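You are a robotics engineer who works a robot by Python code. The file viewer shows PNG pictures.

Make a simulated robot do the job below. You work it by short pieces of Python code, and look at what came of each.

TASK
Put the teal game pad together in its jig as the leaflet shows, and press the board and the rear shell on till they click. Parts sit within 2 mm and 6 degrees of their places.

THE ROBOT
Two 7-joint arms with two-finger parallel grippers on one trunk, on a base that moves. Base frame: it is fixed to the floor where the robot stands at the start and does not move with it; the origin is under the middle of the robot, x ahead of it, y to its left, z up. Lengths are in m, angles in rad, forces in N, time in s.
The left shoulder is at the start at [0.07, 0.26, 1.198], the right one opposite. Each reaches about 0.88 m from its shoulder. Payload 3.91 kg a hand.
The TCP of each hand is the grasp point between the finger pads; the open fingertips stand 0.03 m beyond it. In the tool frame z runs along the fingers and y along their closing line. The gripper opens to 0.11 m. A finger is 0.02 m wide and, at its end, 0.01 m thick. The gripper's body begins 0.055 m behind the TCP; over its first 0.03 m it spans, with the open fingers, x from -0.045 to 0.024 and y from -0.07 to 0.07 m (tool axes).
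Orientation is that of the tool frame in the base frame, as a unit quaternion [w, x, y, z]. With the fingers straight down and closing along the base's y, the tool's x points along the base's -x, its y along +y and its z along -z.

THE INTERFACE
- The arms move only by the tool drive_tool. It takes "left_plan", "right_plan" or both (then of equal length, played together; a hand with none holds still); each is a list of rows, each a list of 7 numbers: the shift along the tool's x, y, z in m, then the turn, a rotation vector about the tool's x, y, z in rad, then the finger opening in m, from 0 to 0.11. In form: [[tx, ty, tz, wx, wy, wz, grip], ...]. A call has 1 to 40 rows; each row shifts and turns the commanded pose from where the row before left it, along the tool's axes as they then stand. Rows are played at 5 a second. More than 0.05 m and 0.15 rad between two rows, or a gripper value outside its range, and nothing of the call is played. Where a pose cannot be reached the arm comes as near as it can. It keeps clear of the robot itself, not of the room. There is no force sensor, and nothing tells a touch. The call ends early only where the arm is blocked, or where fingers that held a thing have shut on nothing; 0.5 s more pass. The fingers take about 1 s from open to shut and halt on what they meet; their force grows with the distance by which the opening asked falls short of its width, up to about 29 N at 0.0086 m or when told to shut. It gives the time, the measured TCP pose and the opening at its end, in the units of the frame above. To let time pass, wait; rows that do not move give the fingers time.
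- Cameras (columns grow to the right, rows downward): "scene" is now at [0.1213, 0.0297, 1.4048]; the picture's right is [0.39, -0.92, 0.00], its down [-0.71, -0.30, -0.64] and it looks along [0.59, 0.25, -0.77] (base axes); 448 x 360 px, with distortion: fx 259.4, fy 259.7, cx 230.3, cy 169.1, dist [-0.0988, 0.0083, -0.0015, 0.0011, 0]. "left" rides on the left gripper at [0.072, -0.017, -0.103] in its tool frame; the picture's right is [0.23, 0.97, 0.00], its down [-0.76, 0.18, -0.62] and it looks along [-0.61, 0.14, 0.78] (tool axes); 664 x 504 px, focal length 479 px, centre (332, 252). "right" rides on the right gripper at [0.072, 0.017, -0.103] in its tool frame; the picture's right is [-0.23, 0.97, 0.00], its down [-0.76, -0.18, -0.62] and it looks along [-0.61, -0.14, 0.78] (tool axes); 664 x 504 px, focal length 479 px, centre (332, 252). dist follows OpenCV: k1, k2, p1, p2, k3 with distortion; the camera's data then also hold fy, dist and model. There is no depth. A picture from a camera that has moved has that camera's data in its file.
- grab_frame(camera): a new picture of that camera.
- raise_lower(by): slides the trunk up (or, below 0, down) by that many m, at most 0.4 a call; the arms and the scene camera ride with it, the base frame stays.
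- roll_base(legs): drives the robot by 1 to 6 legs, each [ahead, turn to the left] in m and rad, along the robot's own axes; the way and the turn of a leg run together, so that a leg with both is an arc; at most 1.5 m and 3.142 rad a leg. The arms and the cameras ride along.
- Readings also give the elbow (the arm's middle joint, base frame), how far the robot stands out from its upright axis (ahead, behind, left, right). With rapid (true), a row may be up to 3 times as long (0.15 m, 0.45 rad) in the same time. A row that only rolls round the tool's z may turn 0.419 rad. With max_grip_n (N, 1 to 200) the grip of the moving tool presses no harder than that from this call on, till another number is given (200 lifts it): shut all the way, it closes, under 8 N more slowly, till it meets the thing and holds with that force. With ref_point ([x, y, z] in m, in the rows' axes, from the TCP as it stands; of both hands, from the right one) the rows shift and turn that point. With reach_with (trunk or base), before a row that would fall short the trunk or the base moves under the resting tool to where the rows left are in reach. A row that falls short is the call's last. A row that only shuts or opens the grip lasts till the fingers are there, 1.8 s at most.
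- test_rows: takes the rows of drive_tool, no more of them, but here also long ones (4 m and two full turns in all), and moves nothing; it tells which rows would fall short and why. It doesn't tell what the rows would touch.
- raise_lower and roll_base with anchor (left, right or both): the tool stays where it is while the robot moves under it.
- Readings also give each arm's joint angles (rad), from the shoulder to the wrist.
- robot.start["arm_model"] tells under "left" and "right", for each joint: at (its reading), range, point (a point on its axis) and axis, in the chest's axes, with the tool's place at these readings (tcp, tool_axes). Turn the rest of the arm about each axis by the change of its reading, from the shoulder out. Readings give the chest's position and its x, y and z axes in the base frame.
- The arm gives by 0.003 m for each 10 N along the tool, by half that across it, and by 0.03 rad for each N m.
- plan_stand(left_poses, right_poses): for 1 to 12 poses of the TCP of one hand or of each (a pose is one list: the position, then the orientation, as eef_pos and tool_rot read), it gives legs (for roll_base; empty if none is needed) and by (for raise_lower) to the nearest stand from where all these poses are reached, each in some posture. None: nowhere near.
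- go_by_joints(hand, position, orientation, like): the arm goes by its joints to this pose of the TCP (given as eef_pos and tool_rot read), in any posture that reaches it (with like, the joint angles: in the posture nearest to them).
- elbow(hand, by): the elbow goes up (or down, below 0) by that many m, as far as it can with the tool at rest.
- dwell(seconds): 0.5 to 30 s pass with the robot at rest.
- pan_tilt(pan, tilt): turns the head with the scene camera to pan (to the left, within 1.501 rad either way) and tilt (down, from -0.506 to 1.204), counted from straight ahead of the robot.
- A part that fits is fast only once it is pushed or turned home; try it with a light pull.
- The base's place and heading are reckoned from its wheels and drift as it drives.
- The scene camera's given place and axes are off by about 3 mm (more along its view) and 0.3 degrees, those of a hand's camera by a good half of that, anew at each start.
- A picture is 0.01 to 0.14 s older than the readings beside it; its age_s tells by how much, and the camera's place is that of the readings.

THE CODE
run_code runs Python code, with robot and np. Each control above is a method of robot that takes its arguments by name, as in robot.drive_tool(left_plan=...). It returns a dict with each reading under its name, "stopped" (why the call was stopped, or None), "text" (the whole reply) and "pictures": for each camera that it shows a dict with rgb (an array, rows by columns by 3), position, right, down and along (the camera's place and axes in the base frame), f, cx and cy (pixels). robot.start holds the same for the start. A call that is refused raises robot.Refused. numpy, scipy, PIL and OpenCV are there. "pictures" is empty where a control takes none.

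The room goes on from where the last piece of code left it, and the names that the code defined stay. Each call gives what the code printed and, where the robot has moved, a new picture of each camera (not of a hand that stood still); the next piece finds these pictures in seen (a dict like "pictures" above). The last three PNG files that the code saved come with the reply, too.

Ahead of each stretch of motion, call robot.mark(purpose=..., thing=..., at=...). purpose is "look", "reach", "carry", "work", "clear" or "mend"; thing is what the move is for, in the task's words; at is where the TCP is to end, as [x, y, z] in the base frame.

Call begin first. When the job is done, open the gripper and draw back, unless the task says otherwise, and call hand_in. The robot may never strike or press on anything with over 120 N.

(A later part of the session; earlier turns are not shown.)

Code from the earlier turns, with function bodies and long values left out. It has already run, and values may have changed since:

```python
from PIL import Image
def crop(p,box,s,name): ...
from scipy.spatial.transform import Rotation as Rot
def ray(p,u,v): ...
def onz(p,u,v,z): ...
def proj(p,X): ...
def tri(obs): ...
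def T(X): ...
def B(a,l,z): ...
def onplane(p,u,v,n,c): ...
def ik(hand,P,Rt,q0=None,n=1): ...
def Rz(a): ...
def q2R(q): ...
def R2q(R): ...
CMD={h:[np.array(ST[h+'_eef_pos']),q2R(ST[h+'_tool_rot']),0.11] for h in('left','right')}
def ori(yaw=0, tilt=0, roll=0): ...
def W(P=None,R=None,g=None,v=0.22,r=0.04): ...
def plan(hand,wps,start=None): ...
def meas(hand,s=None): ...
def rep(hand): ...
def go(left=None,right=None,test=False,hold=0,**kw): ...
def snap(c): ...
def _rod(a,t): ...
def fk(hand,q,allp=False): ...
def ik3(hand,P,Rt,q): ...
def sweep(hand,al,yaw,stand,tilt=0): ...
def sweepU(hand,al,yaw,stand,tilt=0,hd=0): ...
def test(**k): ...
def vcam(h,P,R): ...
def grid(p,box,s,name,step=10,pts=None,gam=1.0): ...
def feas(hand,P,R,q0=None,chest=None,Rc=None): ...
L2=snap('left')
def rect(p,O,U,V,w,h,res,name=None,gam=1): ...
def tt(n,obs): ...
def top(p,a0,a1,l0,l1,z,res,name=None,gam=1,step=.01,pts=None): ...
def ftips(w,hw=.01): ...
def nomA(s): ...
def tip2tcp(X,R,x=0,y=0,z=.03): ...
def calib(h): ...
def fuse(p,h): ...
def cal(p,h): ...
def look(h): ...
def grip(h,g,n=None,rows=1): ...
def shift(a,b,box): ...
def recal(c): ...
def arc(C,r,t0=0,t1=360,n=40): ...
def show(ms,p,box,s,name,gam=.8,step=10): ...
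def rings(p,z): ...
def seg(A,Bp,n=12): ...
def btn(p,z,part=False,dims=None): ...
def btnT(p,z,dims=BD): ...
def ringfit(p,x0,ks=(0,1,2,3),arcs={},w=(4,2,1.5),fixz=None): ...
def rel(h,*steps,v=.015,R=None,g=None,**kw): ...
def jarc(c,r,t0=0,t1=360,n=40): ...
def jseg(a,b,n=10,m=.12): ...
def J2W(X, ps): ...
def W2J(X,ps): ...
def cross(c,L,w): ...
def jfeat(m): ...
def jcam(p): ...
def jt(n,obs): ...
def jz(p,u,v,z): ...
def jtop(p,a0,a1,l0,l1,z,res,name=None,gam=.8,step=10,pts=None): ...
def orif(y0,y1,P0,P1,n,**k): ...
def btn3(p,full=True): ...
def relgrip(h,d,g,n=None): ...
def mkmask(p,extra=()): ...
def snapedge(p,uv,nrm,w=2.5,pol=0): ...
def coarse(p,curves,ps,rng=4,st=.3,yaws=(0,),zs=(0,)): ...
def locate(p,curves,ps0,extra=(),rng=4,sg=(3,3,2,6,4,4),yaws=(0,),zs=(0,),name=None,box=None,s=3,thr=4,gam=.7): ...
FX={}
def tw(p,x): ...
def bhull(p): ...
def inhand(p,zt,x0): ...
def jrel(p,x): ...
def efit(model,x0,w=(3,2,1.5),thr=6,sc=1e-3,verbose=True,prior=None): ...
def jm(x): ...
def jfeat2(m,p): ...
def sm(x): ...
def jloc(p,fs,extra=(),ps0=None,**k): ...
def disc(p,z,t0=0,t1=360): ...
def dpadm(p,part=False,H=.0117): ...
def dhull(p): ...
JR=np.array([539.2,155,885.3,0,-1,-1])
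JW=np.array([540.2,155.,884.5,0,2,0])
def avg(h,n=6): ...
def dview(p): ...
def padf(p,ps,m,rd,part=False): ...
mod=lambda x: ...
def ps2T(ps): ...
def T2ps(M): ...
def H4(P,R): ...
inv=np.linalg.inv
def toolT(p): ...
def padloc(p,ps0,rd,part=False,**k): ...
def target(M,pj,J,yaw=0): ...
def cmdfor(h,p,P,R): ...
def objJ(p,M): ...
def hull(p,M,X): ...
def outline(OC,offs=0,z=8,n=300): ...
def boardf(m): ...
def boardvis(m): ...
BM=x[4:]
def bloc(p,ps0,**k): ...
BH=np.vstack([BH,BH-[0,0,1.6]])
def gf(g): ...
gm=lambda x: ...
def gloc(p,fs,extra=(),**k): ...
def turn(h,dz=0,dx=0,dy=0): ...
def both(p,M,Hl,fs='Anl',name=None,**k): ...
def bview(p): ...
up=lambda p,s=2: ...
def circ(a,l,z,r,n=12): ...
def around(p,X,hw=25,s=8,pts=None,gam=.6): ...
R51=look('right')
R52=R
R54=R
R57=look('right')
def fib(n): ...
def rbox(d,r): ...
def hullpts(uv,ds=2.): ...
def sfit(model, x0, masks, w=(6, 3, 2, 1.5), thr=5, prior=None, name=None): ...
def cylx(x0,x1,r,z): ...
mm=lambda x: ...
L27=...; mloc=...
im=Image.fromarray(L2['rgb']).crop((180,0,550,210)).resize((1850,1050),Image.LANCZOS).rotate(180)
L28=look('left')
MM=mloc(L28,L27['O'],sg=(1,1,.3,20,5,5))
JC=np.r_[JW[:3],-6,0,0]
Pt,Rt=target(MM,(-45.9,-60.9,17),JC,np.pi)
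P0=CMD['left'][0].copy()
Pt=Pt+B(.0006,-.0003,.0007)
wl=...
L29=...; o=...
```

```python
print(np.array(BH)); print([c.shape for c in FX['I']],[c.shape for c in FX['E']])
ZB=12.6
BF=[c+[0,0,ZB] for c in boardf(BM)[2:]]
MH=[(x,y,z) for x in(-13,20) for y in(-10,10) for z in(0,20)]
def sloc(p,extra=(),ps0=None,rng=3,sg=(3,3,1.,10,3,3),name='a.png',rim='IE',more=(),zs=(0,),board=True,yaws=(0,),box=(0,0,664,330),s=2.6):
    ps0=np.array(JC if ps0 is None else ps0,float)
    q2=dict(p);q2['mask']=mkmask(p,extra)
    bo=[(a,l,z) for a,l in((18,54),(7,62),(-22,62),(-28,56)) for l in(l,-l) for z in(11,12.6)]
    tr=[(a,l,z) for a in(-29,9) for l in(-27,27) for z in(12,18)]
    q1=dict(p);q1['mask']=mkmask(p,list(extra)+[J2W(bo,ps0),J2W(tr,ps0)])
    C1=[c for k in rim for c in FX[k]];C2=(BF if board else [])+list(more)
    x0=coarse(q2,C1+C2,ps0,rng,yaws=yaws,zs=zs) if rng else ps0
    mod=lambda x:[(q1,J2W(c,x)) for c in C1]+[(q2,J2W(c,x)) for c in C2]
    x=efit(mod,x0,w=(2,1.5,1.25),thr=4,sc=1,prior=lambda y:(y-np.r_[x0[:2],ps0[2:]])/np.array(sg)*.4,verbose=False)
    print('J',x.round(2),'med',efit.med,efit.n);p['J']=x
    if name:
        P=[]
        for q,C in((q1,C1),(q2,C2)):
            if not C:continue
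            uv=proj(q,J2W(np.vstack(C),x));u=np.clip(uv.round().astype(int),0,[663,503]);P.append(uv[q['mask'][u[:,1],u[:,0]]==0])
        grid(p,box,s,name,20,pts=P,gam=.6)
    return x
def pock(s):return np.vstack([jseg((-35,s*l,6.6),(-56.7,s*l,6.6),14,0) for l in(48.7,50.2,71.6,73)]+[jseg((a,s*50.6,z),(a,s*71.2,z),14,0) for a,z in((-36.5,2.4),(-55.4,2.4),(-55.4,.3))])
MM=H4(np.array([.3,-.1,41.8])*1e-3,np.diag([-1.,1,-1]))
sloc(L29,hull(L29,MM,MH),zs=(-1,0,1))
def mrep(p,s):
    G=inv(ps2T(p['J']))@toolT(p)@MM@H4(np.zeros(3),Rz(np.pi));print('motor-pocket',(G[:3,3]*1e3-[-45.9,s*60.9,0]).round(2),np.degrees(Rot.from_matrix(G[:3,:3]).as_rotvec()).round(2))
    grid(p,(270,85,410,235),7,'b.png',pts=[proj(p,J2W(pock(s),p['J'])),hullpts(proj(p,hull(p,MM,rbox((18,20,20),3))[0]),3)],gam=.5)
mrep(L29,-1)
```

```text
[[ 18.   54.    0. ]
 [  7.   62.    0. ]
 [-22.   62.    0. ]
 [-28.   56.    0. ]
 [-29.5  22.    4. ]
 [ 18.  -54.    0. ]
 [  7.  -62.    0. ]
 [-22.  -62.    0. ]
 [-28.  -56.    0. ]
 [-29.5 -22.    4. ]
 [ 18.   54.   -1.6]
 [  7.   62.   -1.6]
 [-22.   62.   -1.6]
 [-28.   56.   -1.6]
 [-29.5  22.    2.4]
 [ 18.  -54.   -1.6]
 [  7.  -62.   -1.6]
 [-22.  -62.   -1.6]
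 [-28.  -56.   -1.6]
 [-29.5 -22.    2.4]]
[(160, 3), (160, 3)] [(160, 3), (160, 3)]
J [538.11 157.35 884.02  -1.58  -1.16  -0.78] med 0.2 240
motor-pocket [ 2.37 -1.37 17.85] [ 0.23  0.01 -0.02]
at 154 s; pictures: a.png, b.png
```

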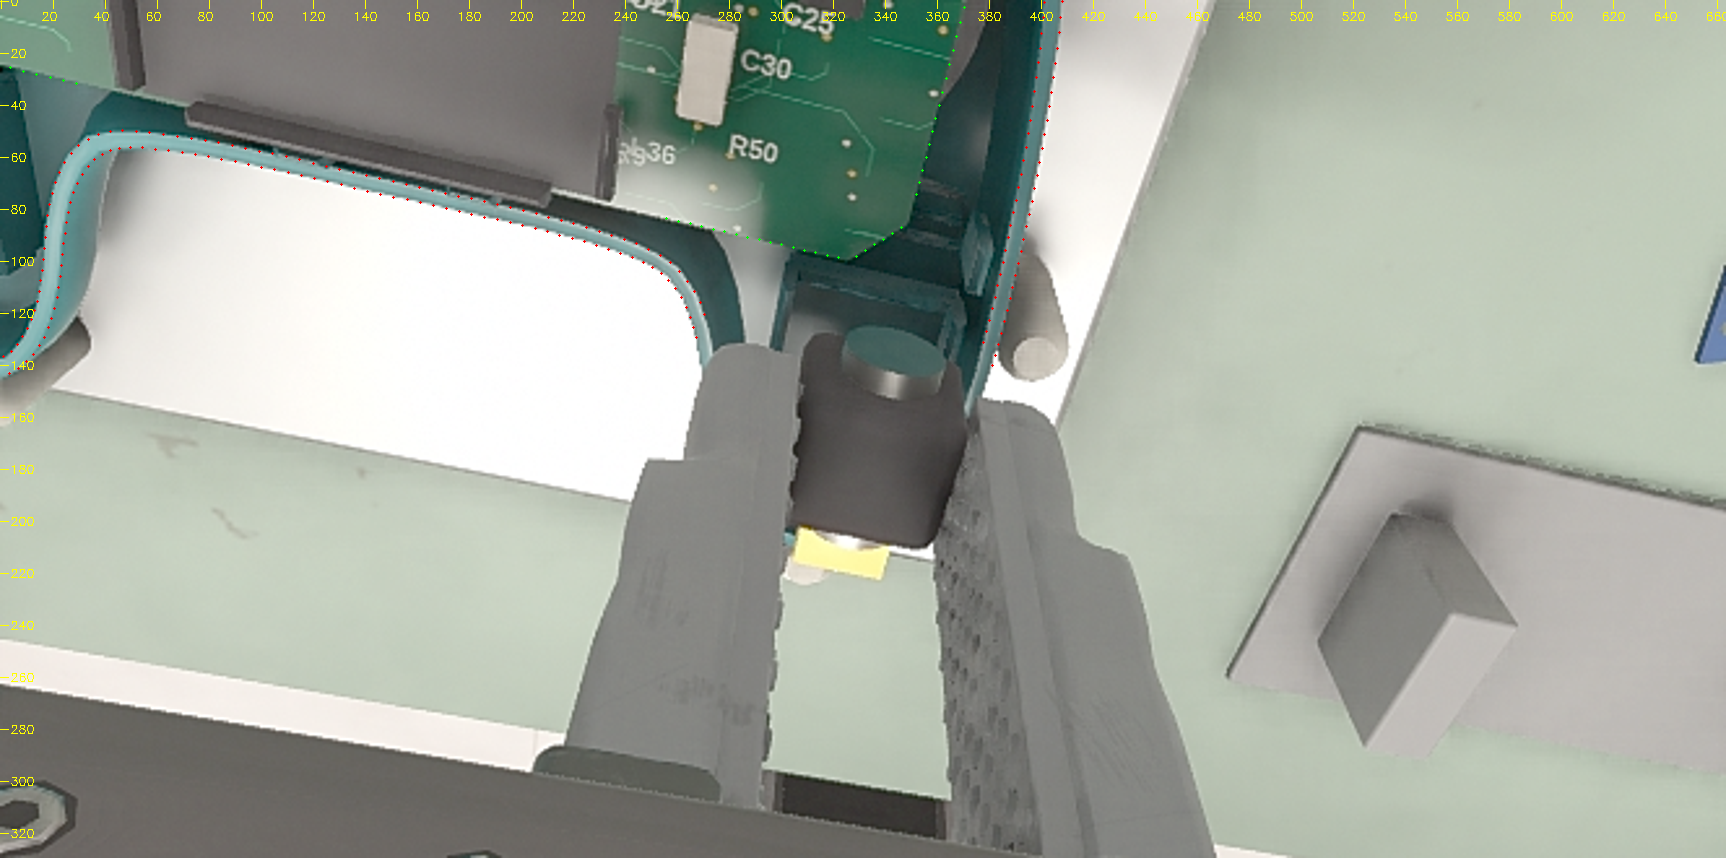

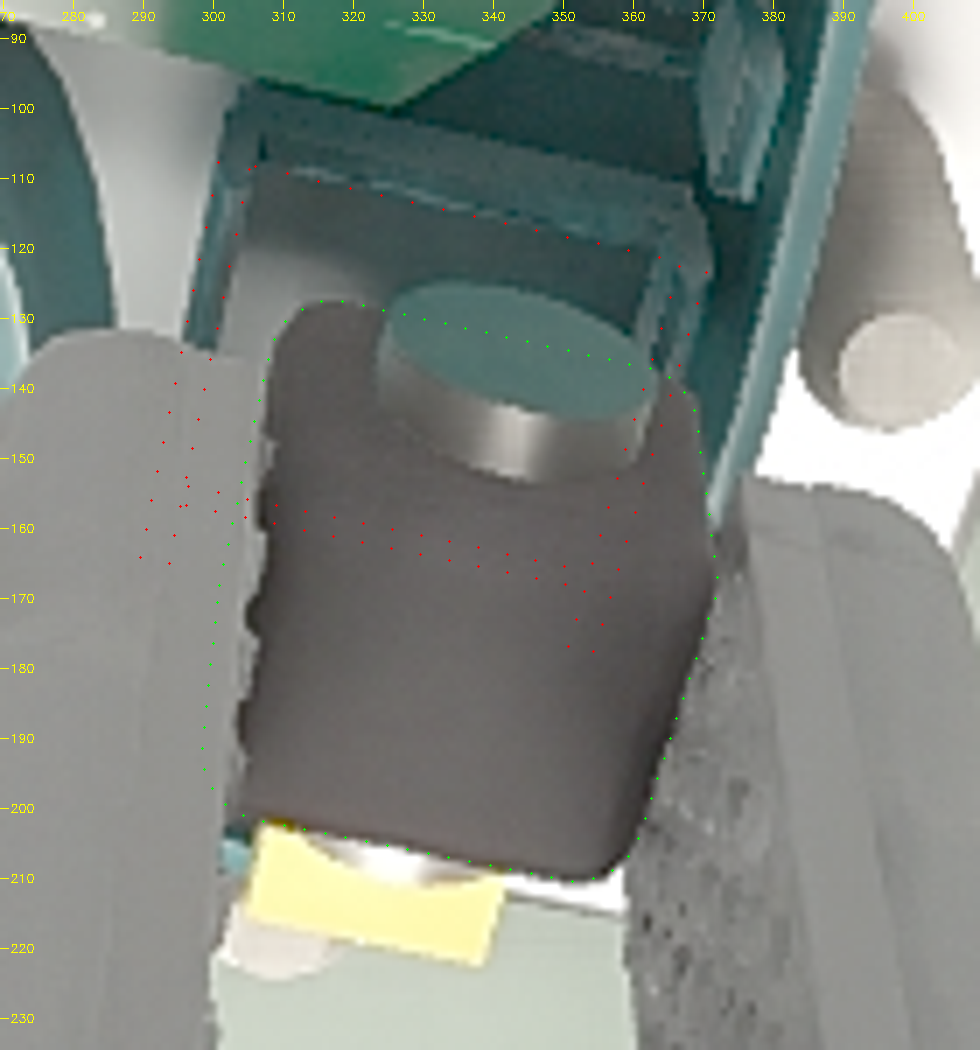

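```python
o=rel('left',(-2.45,1.3,-6),(0,0,-3.3),v=.02,hold=1)
L30=look('left');sloc(L30,hull(L30,MM,MH),ps0=L29['J'],rng=1.5,name=None);mrep(L30,-1)
```

```text
left t 154.6 T [0.4911 0.0943 0.9345] err mm [-0.5375 -0.9711 -0.043 ] rot err deg [-0.08 -0.06  0.17] w 0.0192 q [1.625, -0.044, -2.04, 1.712, -1.098, -0.01, -0.037] elbow [0.4527 0.2997 1.309 ] chest z 1.302
fused-cmd mm [-0.8 -0.9 -0.2] deg [-0.06 -0.12  0.24]
J [537.98 155.82 883.92  -2.2    0.96  -1.4 ] med 0.21 191
motor-pocket [-0.81 -0.45  8.74] [0.08 0.01 0.07]
at 155 s; pictures: scene, left, b.png
```

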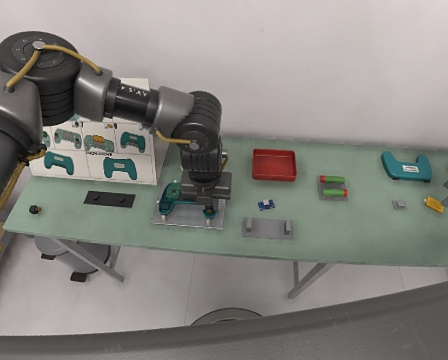

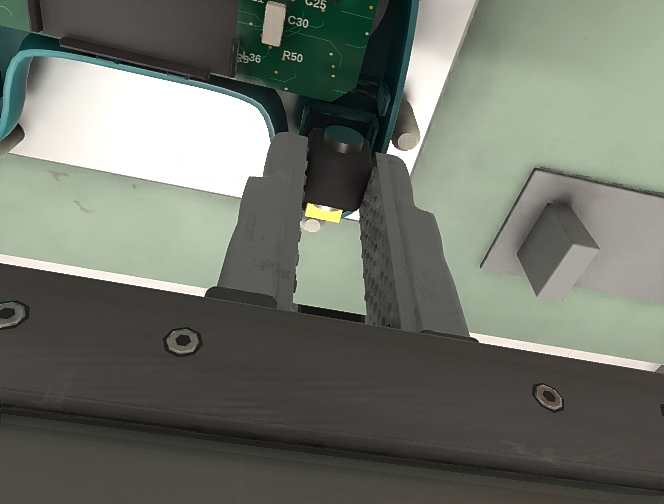

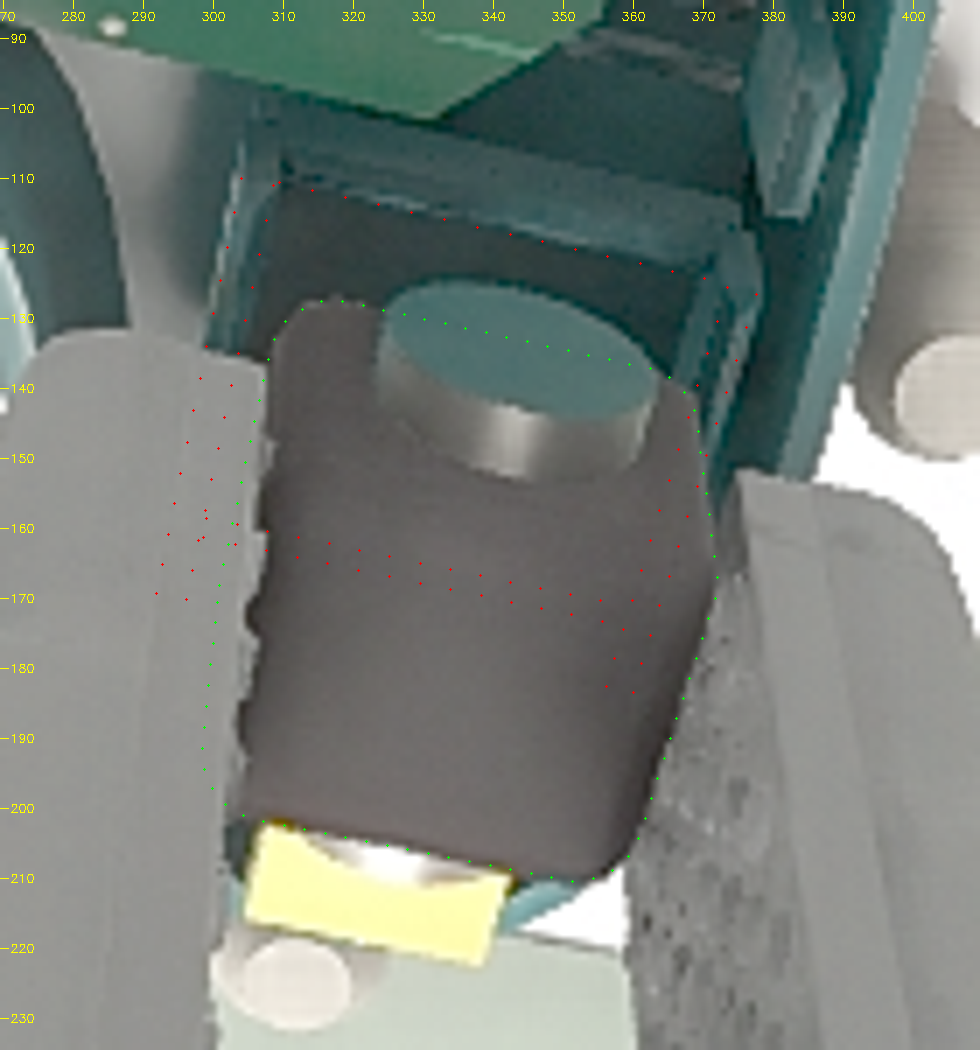

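```python
o=rel('left',(0.6,0.35,-1.5),(0,0,-6.5),v=.012,hold=1)
L31=look('left');sloc(L31,hull(L31,MM,MH),ps0=L30['J'],rng=1.5,name=None);mrep(L31,-1);print(shift(L30,L31,(320,135,365,160)),shift(L30,L31,(306,198,345,212)))
```

```text
left t 155.9 T [0.4917 0.0963 0.9274] err mm [-0.5546  0.6964  0.857 ] rot err deg [-0.1  -0.17  0.17] w 0.0192 q [1.609, -0.047, -2.051, 1.696, -1.091, -0.021, -0.049] elbow [0.4537 0.2988 1.3005] chest z 1.302
fused-cmd mm [ 0.1 -0.2  0. ] deg [-0.1  -0.15  0.19]
J [538.55 156.21 884.05  -3.12  -0.43  -3.37] med 0.14 146
motor-pocket [0.25 0.1  0.85] [0.12 0.09 0.07]
(array([-0.2445, -0.21  ], dtype=float32), 0.957) (array([0.1183, 0.0004], dtype=float32), 0.999)
at 156 s; pictures: scene, left, b.png
```

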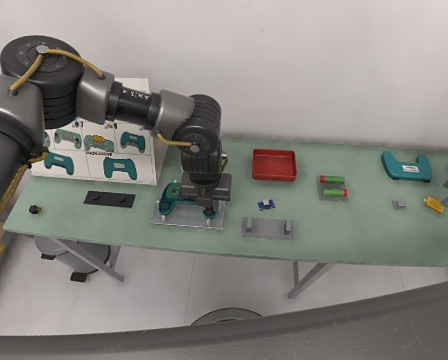

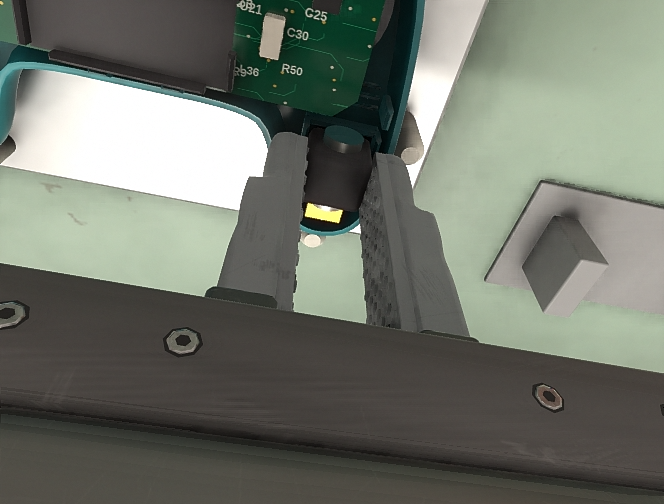

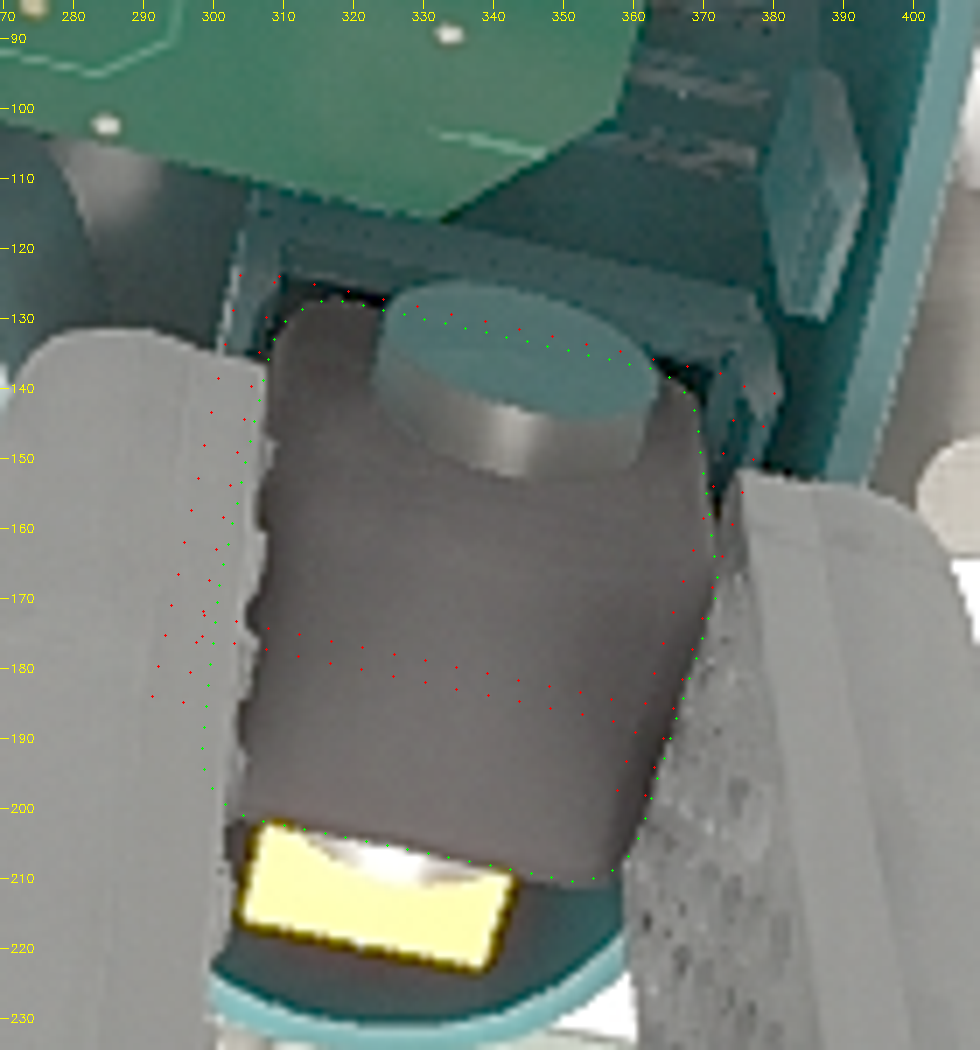

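```python
robot.mark(purpose='clear',thing='motor',at=(CMD['left'][0]+B(0,0,.04)).tolist())
grip('left',.034)
L32=look('left');sloc(L32,hull(L32,MM,MH),ps0=L31['J'],rng=1.5,name=None)
M=mloc(L32,T2ps(toolT(L32)@MM),sg=(2,2,2,30,20,20),w=(3,2,1.5));print(objJ(L32,M@H4(np.zeros(3),Rz(np.pi))))
S9=snap('scene');top(S9,.40,.49,.56,.65,.870,.00015,'b.png',gam=.7)
```

```text
left t 156.5 T [0.4919 0.0957 0.926 ] err mm [-0.3091  0.105  -0.543 ] rot err deg [-0.1  -0.17  0.17] w 0.0344 q [1.609, -0.045, -2.051, 1.696, -1.089, -0.021, -0.051] elbow [0.4538 0.3005 1.3056] chest z 1.302
fused-cmd mm [ 0.4 -0.1 -1. ] deg [-0.09 -0.15  0.21]
J [538.85 155.78 883.75  -1.72  -1.04  -3.47] med 0.18 172
fit [ -1.76  -0.38   2.86 -12.84 -15.66  18.11] n 75 med 0.27
pose [ 494.8   96.1  886.6 3126.9  -31.3  -27.4] in tool [ 2.0595 -0.4848 38.9394] axis [-0.0182  0.0155 -0.9997] x [-0.9998 -0.013   0.018 ]
(array([-43.9678, -59.7973,   2.9702]), array([ 1.0645, -0.9466, -0.7294]))
at 157 s; pictures: scene, left, a.png, b.png
```

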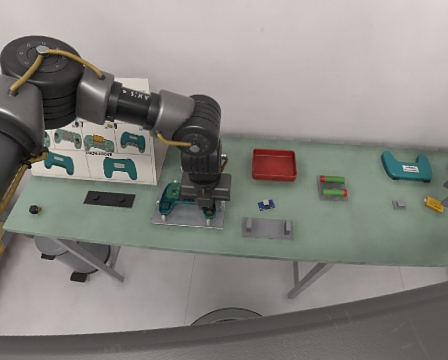

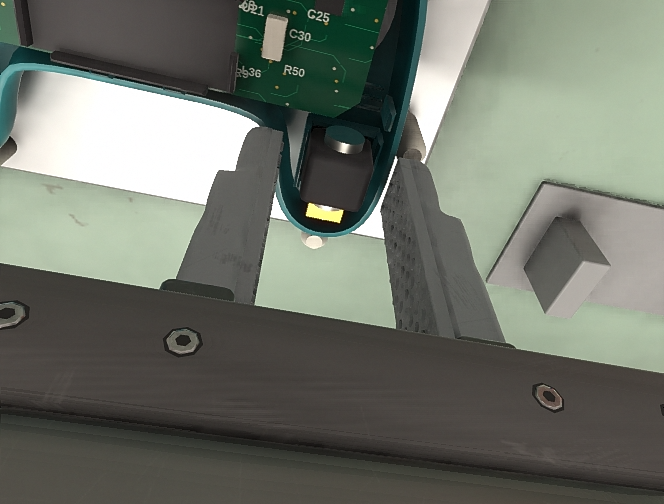

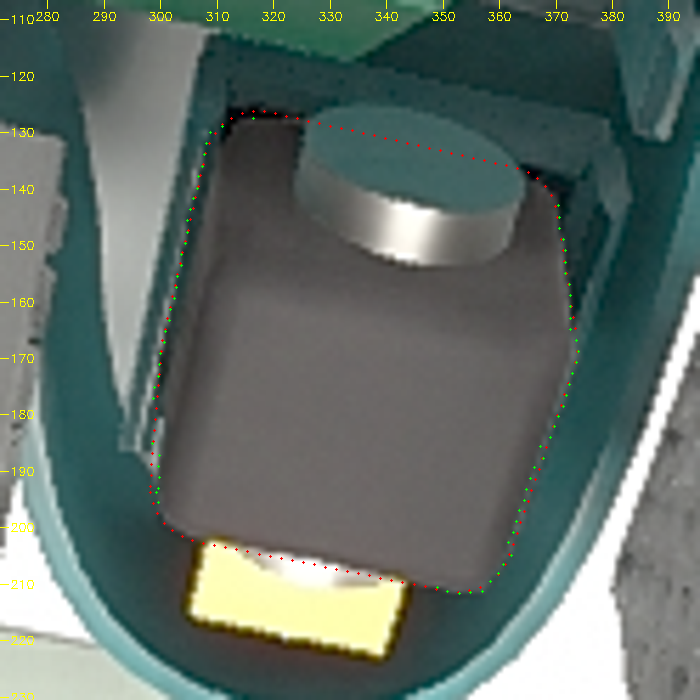

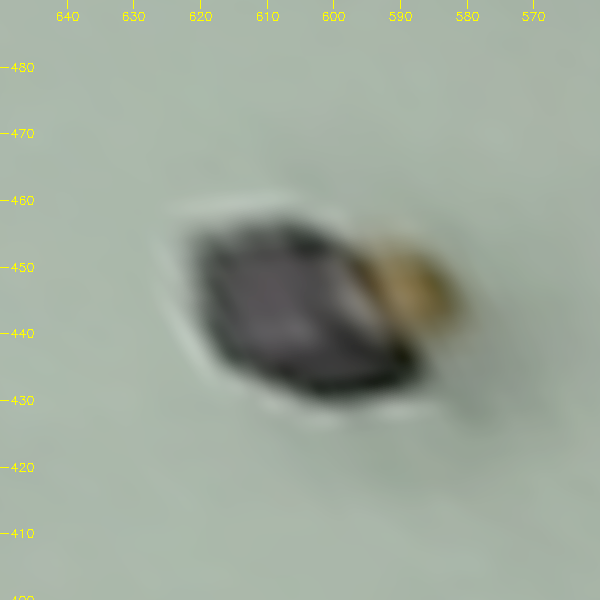

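```python
R58=look('right')
BEX=[np.array([(x,y,z) for x in(24,35) for y in(-7,7) for z in(0,9)])]
x0=[560,-547,859.3,np.radians(62.4)*1e3,50,34,9,1.]
c=T(onz(R58,312,93,.868));print(c);x0[:2]=c[:2]*1e3
xb=sfit(lambda x:[(R58,J2W(rbox(x[4:7],x[7]),[*x[:4],0,0]))],x0,lambda x:[[J2W(c,[*x[:4],0,0]) for c in BEX]],prior=lambda y:[(y[2]-859.3)*5],name='a.png',w=(8,5,3,2,1.5),thr=8)
```

```text
fused-cmd mm [-1.7  2.3 -1.3] deg [ 0.05  0.02 -0.01]
[ 0.562 -0.556  0.868]
fit [ 562.64 -553.66  859.3  1075.2    50.97   33.42    7.63    1.95] n 186 med 0.13
at 157 s; pictures: a.png
```

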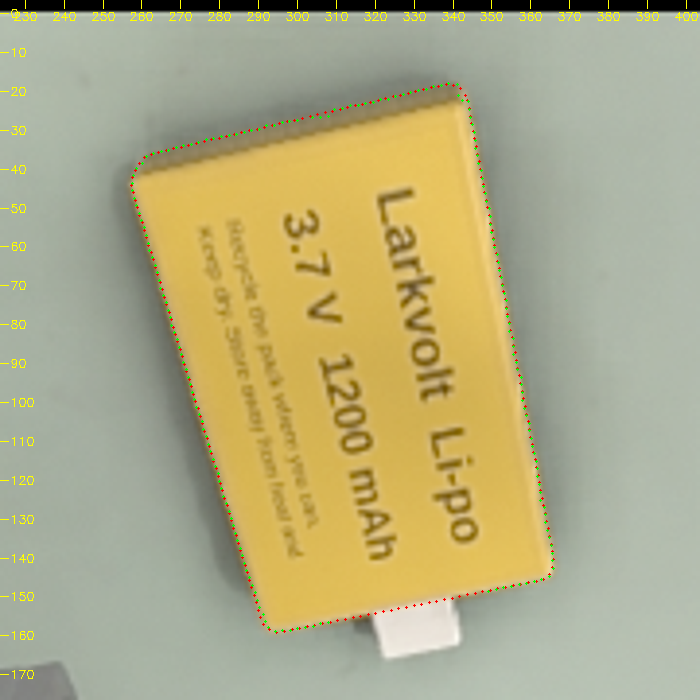

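```python
JRC=np.r_[JR[:3],-4,0,0]
for p in (R51,R52,R54,R57):sloc(p,(),ps0=JRC,name=None,zs=(-1,0,1),sg=(3,3,1.5,10,5,5))
a=grid(R57,(260,65,440,270),5,None,gam=.42)
b=grid(L29,(30,0,250,95),4.1,None,gam=.5);c=grid(L32,(10,0,230,105),4.1,None,gam=.5)
im=np.zeros((1025,1810,3),np.uint8);im[:a.shape[0],:900]=a;im[:b.shape[0],900:900+b.shape[1]]=b;im[450:450+c.shape[0],900:900+c.shape[1]]=c;Image.fromarray(im).save('a.png')
Image.fromarray(np.vstack([np.hstack([jtop(p,-34,14,-32,32,z,.1,gam=.42,step=5) for p in (R57,R52,L29)]) for z in (12.6,17)])).save('b.png')
```

```text
J [539.41 154.8  886.35  -5.37  -5.12   4.13] med 0.29 265
J [539.16 156.18 885.6    1.21  -5.82   2.53] med 0.16 359
J [538.98 155.76 885.45  -0.58  -4.29   4.91] med 0.29 265
J [537.52 156.42 885.49  -0.44  -4.7    7.24] med 0.23 259
at 157 s; pictures: a.png, b.png
```

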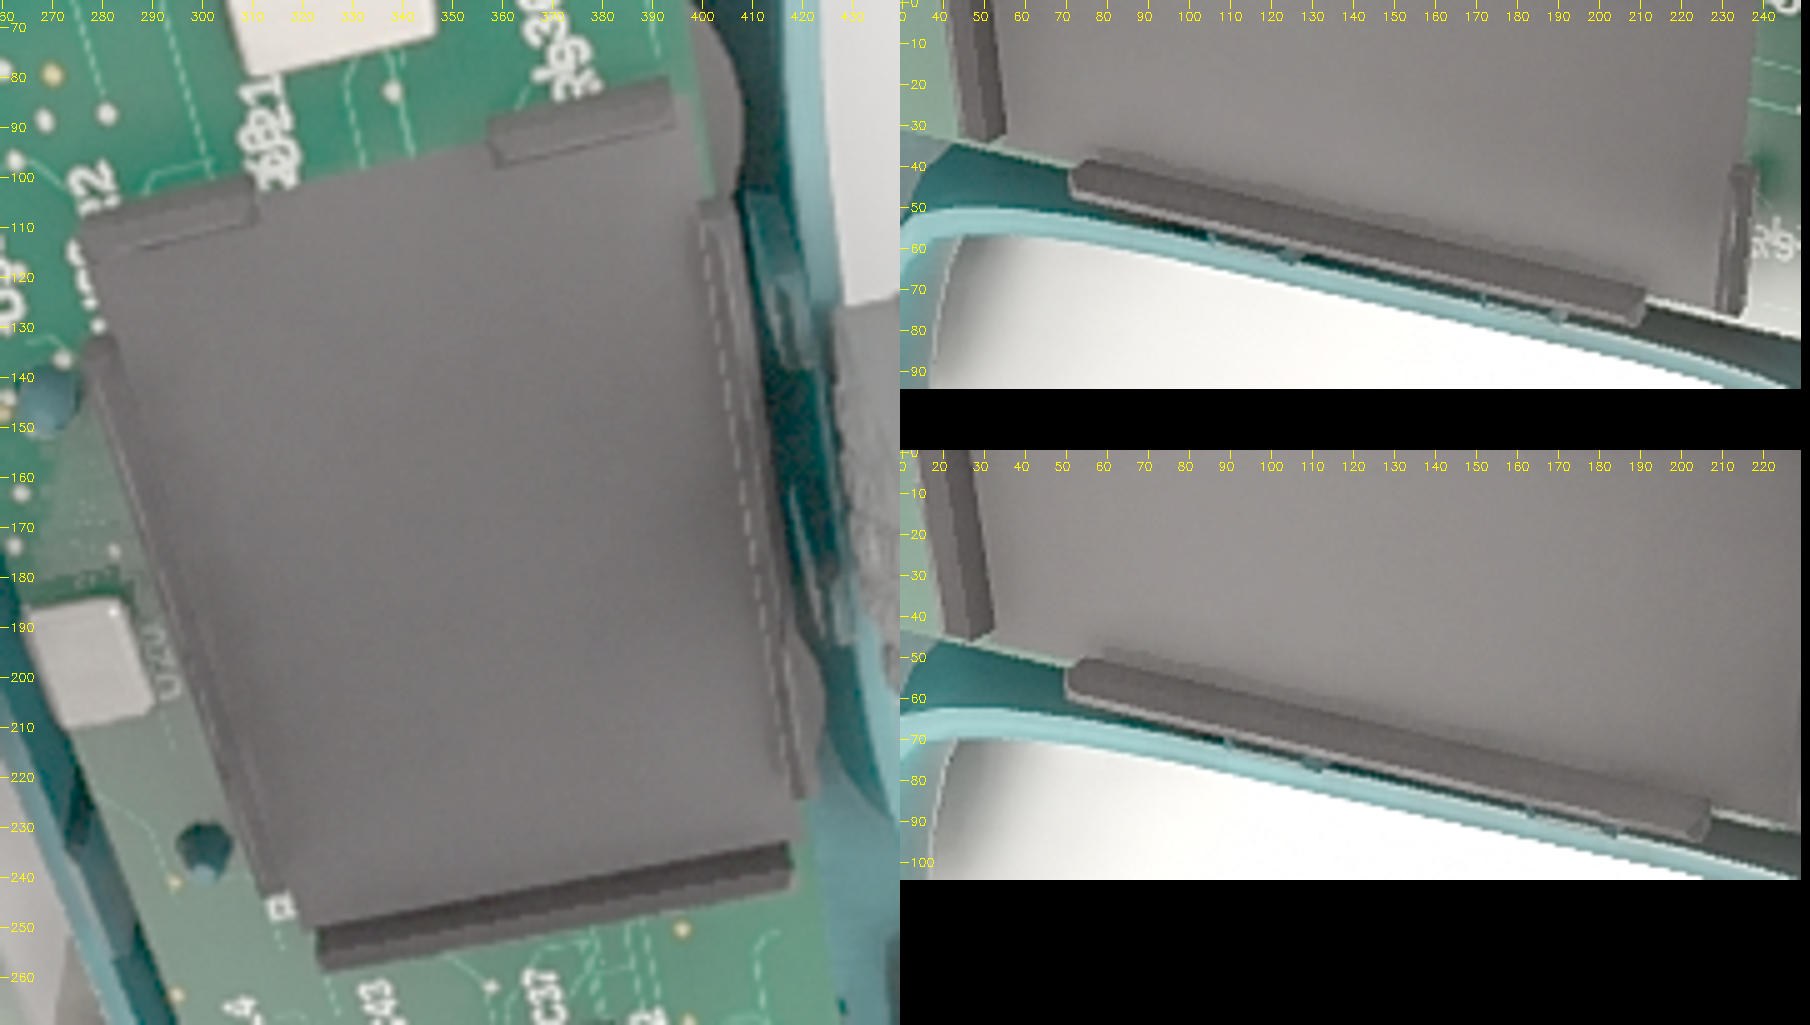

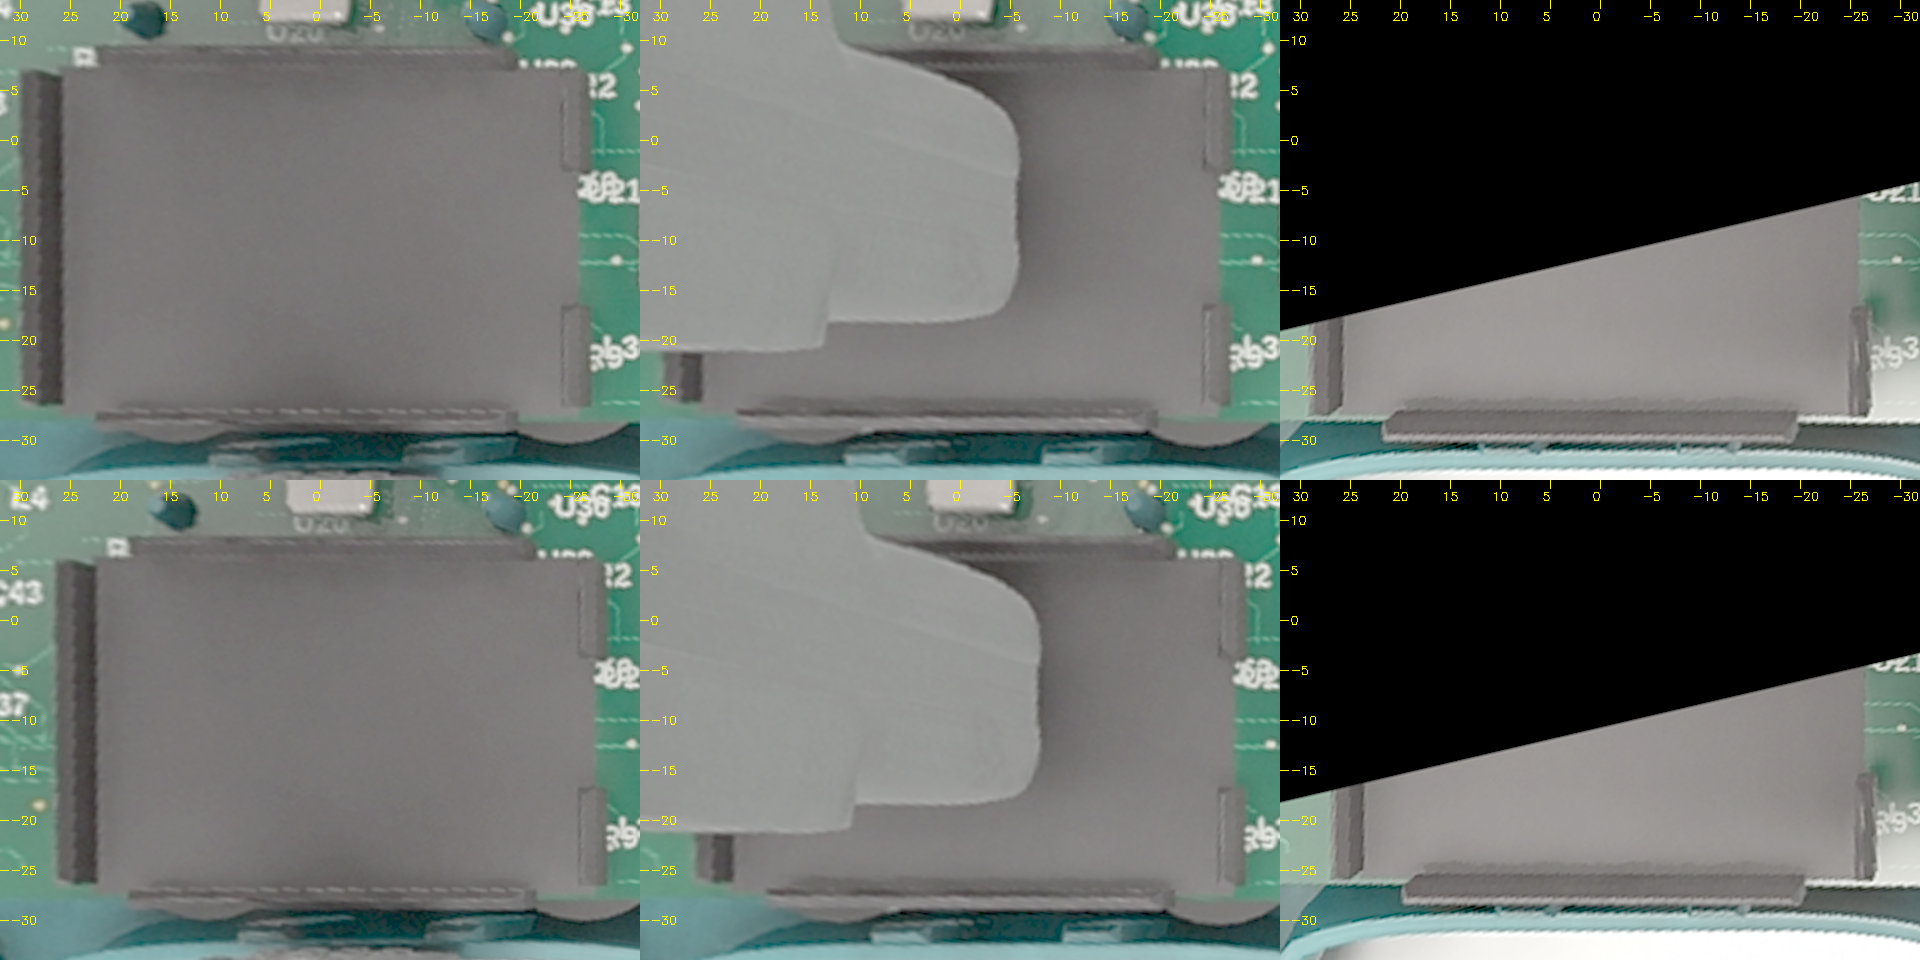

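```python
Pr,Rr=cmdfor('right',R58,B(xb[0]*1e-3,xb[1]*1e-3,.900),ori(np.degrees(xb[3]*1e-3)))
P0=CMD['left'][0].copy();Pm=B(.444,.605,.932)
wl=[W(P0+B(0,0,.03),None,.034,v=.08,r=.012),W(P0+B(-.005,.04,.05),ori(-176),.034),W(B(.445,.55,.975),ori(-78),.036),W(Pm,ori(-72),.036,v=.15)]
wr=[W(Pr+B(0,0,.02),Rr,.048,v=.04,r=.005),W(Pr,Rr,.048,v=.03)]
o=go(left=wl,right=wr,test=True)
if 'every row' in o['text'] and 'short' not in o['text']:
    robot.mark(purpose='reach',thing='motor',at=(Pm-B(0,0,.032)).tolist())
    o=go(left=wl,right=wr)
    L33=look('left');R59=look('right')
    xb2=sfit(lambda x:[(R58,J2W(rbox(x[4:7],x[7]),[*(x[:3]+x[8:11]),x[3],0,0])),(R59,J2W(rbox(x[4:7],x[7]),[*x[:4],0,0]))],np.r_[xb,0,0,0],lambda x:[[J2W(c,[*x[:4],0,0]) for c in BEX]]*2,prior=lambda y:np.r_[(y[2]-859.3)*.3,y[8:11]*1.5],name='a.png',w=(5,3,2,1.5),thr=8)
```

```text
19 rows: every row is in reach
left t 160.9 T [0.4427 0.6041 0.9313] err mm [-1.2854 -0.8539 -0.7   ] rot err deg [ 0.08 -0.08  0.09] w 0.0344 q [1.667, 1.009, -2.161, 1.478, -1.068, 0.094, 0.59] elbow [0.2337 0.6122 1.3055] chest z 1.3023
right t 160.9 T [ 0.5639 -0.555   0.9016] err mm [-0.4731  1.011   0.315 ] rot err deg [ 0.22  0.22 -0.23] w 0.0483 q [1.607, 1.346, -2.169, 1.456, -1.012, 0.072, 0.831] elbow [ 0.3645 -0.5791  1.2883] chest z 1.3023
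fused-cmd mm [-0.5 -0.4 -0.9] deg [ 0.13 -0.02  0.11]
fused-cmd mm [-1.   1.6  0.6] deg [ 0.19  0.17 -0.23]
fit [ 562.43 -554.31  862.11 1074.86   49.51   32.69    8.98    1.69   -0.73   -0.21   -0.42] n 407 med 0.12
at 161 s; pictures: scene, right, left, a.png
```

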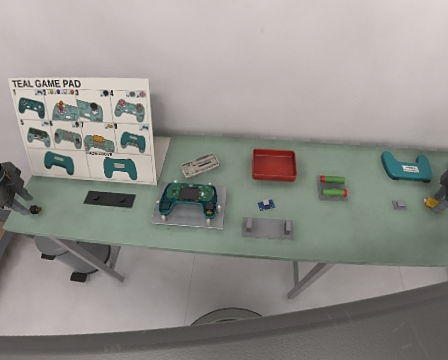

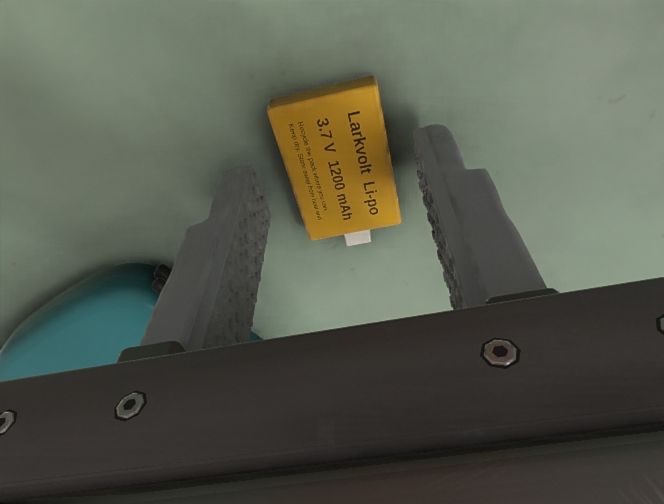

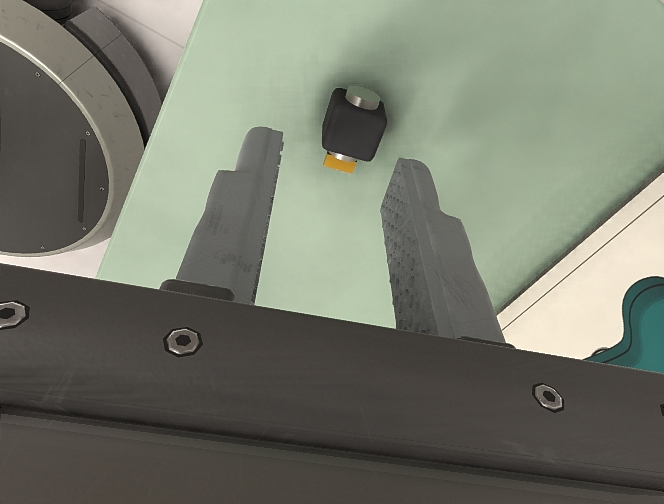

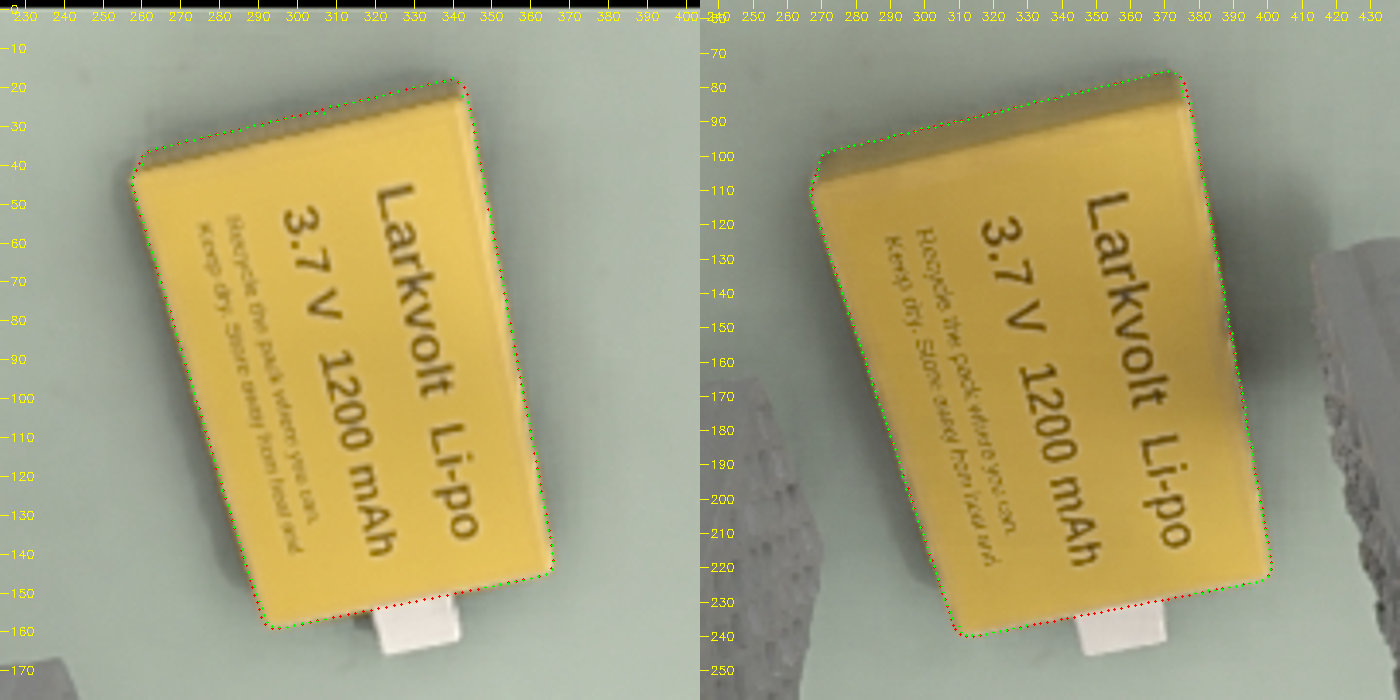

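```python
def batt(L=50,Wd=33,H=9,r=1.5,c=0.):
    t=np.linspace(0,2*np.pi,48,endpoint=False)+.03
    yz=np.stack([np.sign(np.cos(t))*(Wd/2-r)+r*np.cos(t),H/2+np.sign(np.sin(t))*(H/2-r)+r*np.sin(t)],1)
    return np.vstack([np.c_[np.full(48,s*L/2),yz] for s in(-1,1)])
for shp in (lambda x:batt(50,x[4],x[5],x[6]),lambda x:rbox((50,x[4],x[5]),x[6])):
    xb3=sfit(lambda x:[(R58,J2W(shp(x),[*(x[:3]+x[7:10]),x[3],0,0])),(R59,J2W(shp(x),[*x[:4],0,0]))],np.r_[xb2[:4],33,9,1.5,0,0,0],lambda x:[[J2W(c,[*x[:4],0,0]) for c in BEX]]*2,prior=lambda y:np.r_[y[7:10]*.5],name=None,w=(3,2,1.5),thr=8)
c=T(onz(L33,354,124,.8685))*1e3
M=mloc(L33,[c[0],c[1],858.3,np.radians(-72)*1e3],sg=(5,5,1,100,3,3))
```

```text
fit [ 563.44 -552.96  859.38 1074.8    33.22    7.95   -0.     -0.68   -0.47   -1.56] n 409 med 0.12
fit [ 562.78 -553.91  861.28 1074.83   32.96    8.77    1.73   -0.68   -0.23   -0.92] n 407 med 0.12
fit [  0.2   -0.37   0.03 -66.83   0.61  -0.04] n 65 med 0.11
pose [  448.6   609.7   858.3 -1323.5     0.5    -0.4] in tool [ 3.105   6.2808 72.8202] axis [ 0.0021  0.0005 -1.    ] x [-0.9976 -0.0687 -0.0022]
at 161 s; pictures: a.png
```

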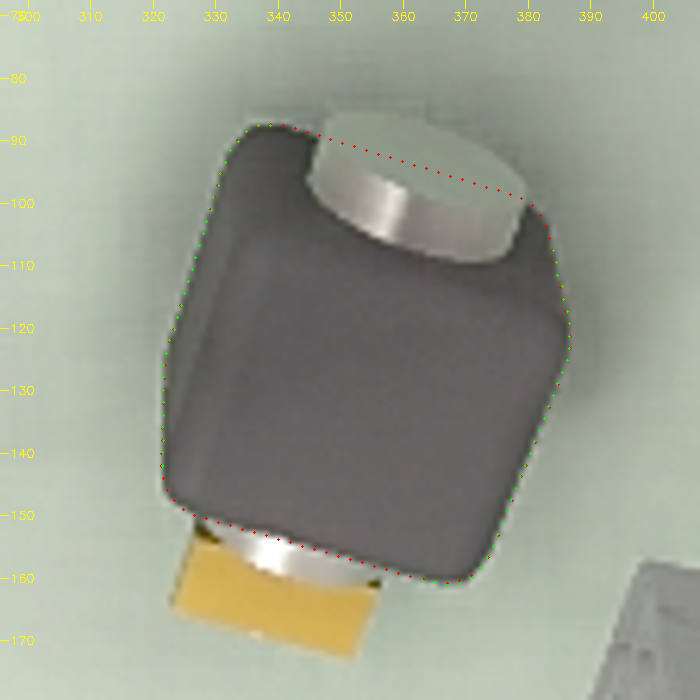

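```python
O=L33['O']
Pl,Rl=cmdfor('left',L33,B(O[0]*1e-3,O[1]*1e-3,.900),ori(np.degrees(O[3]*1e-3)))
Pr,Rr=cmdfor('right',R59,B(.5631,-.5534,.8936),ori(np.degrees(1.0748)))
o=go(left=[W(Pl+B(0,0,.015),Rl,.034,v=.05,r=.005),W(Pl,Rl,.034,v=.03)],right=[W(Pr,Rr,.048,v=.012)])
L34=look('left');M=mloc(L34,O)
R60=look('right')
BSH=rbox((50,33,8.8),1.7)
def oloc(p,ps0,shape,ex,name='a.png',sg=(5,5,5,50,5,5),w=(6,3,2,1.5),thr=8):
    ps0=np.r_[ps0,np.zeros(6-len(ps0))];T0=ps2T(ps0)
    f=lambda x:T2ps(T0@H4(np.array(x[:3])*1e-3,Rot.from_rotvec(np.array([x[4],x[5],x[3]])*1e-3).as_matrix()))
    x=sfit(lambda x:[(p,J2W(shape,f(x)))],np.zeros(6),lambda x:[[J2W(c,f(x)) for c in ex]],w=w,prior=lambda y:y/np.array(sg)*.4,name=name,thr=thr)
    p['O']=f(x);M=inv(toolT(p))@ps2T(p['O']);print('pose',p['O'].round(1),'in tool',M[:3,3]*1e3,'axis',M[:3,2],'x',M[:3,0]);return M
MT=oloc(R60,xb3[:4],BSH,BEX,'b.png')
```

```text
left t 162.4 T [0.4493 0.6095 0.8999] err mm [ 0.2347 -0.5343 -0.9659] rot err deg [0.05 0.21 0.23] w 0.0344 q [1.59, 0.969, -2.169, 1.393, -1.0, 0.108, 0.496] elbow [0.2462 0.6046 1.2898] chest z 1.3025
right t 162.4 T [ 0.561  -0.5528  0.8922] err mm [-3.1486  2.2764 -0.833 ] rot err deg [0.25 0.32 0.05] w 0.0483 q [1.538, 1.34, -2.112, 1.443, -1.004, 0.063, 0.819] elbow [ 0.3656 -0.5743  1.2858] chest z 1.3025
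fused-cmd mm [-0.5 -0.6 -0.9] deg [0.1  0.17 0.2 ]
fit [-0.1  -0.33 -1.15 -6.7   0.39  1.38] n 75 med 0.07
pose [  448.2   609.7   857.2 -1330.2     1.8     0.5] in tool [ 0.3109 -0.0563 42.7761] axis [-0.001  -0.0046 -1.    ] x [-1.     -0.0083  0.001 ]
fused-cmd mm [-2.7  2.2 -0.2] deg [0.23 0.33 0.05]
fit [-0.26  1.2  -0.61  0.83  2.68 -0.32] n 226 med 0.12
pose [ 561.6 -553.6  860.7 1075.7    2.6    1.2] in tool [ 0.5558 -0.5037 32.1739] axis [ 0.001  0.    -1.   ] x [-1.     -0.0042 -0.001 ]
at 162 s; pictures: scene, right, left, a.png, b.png
```

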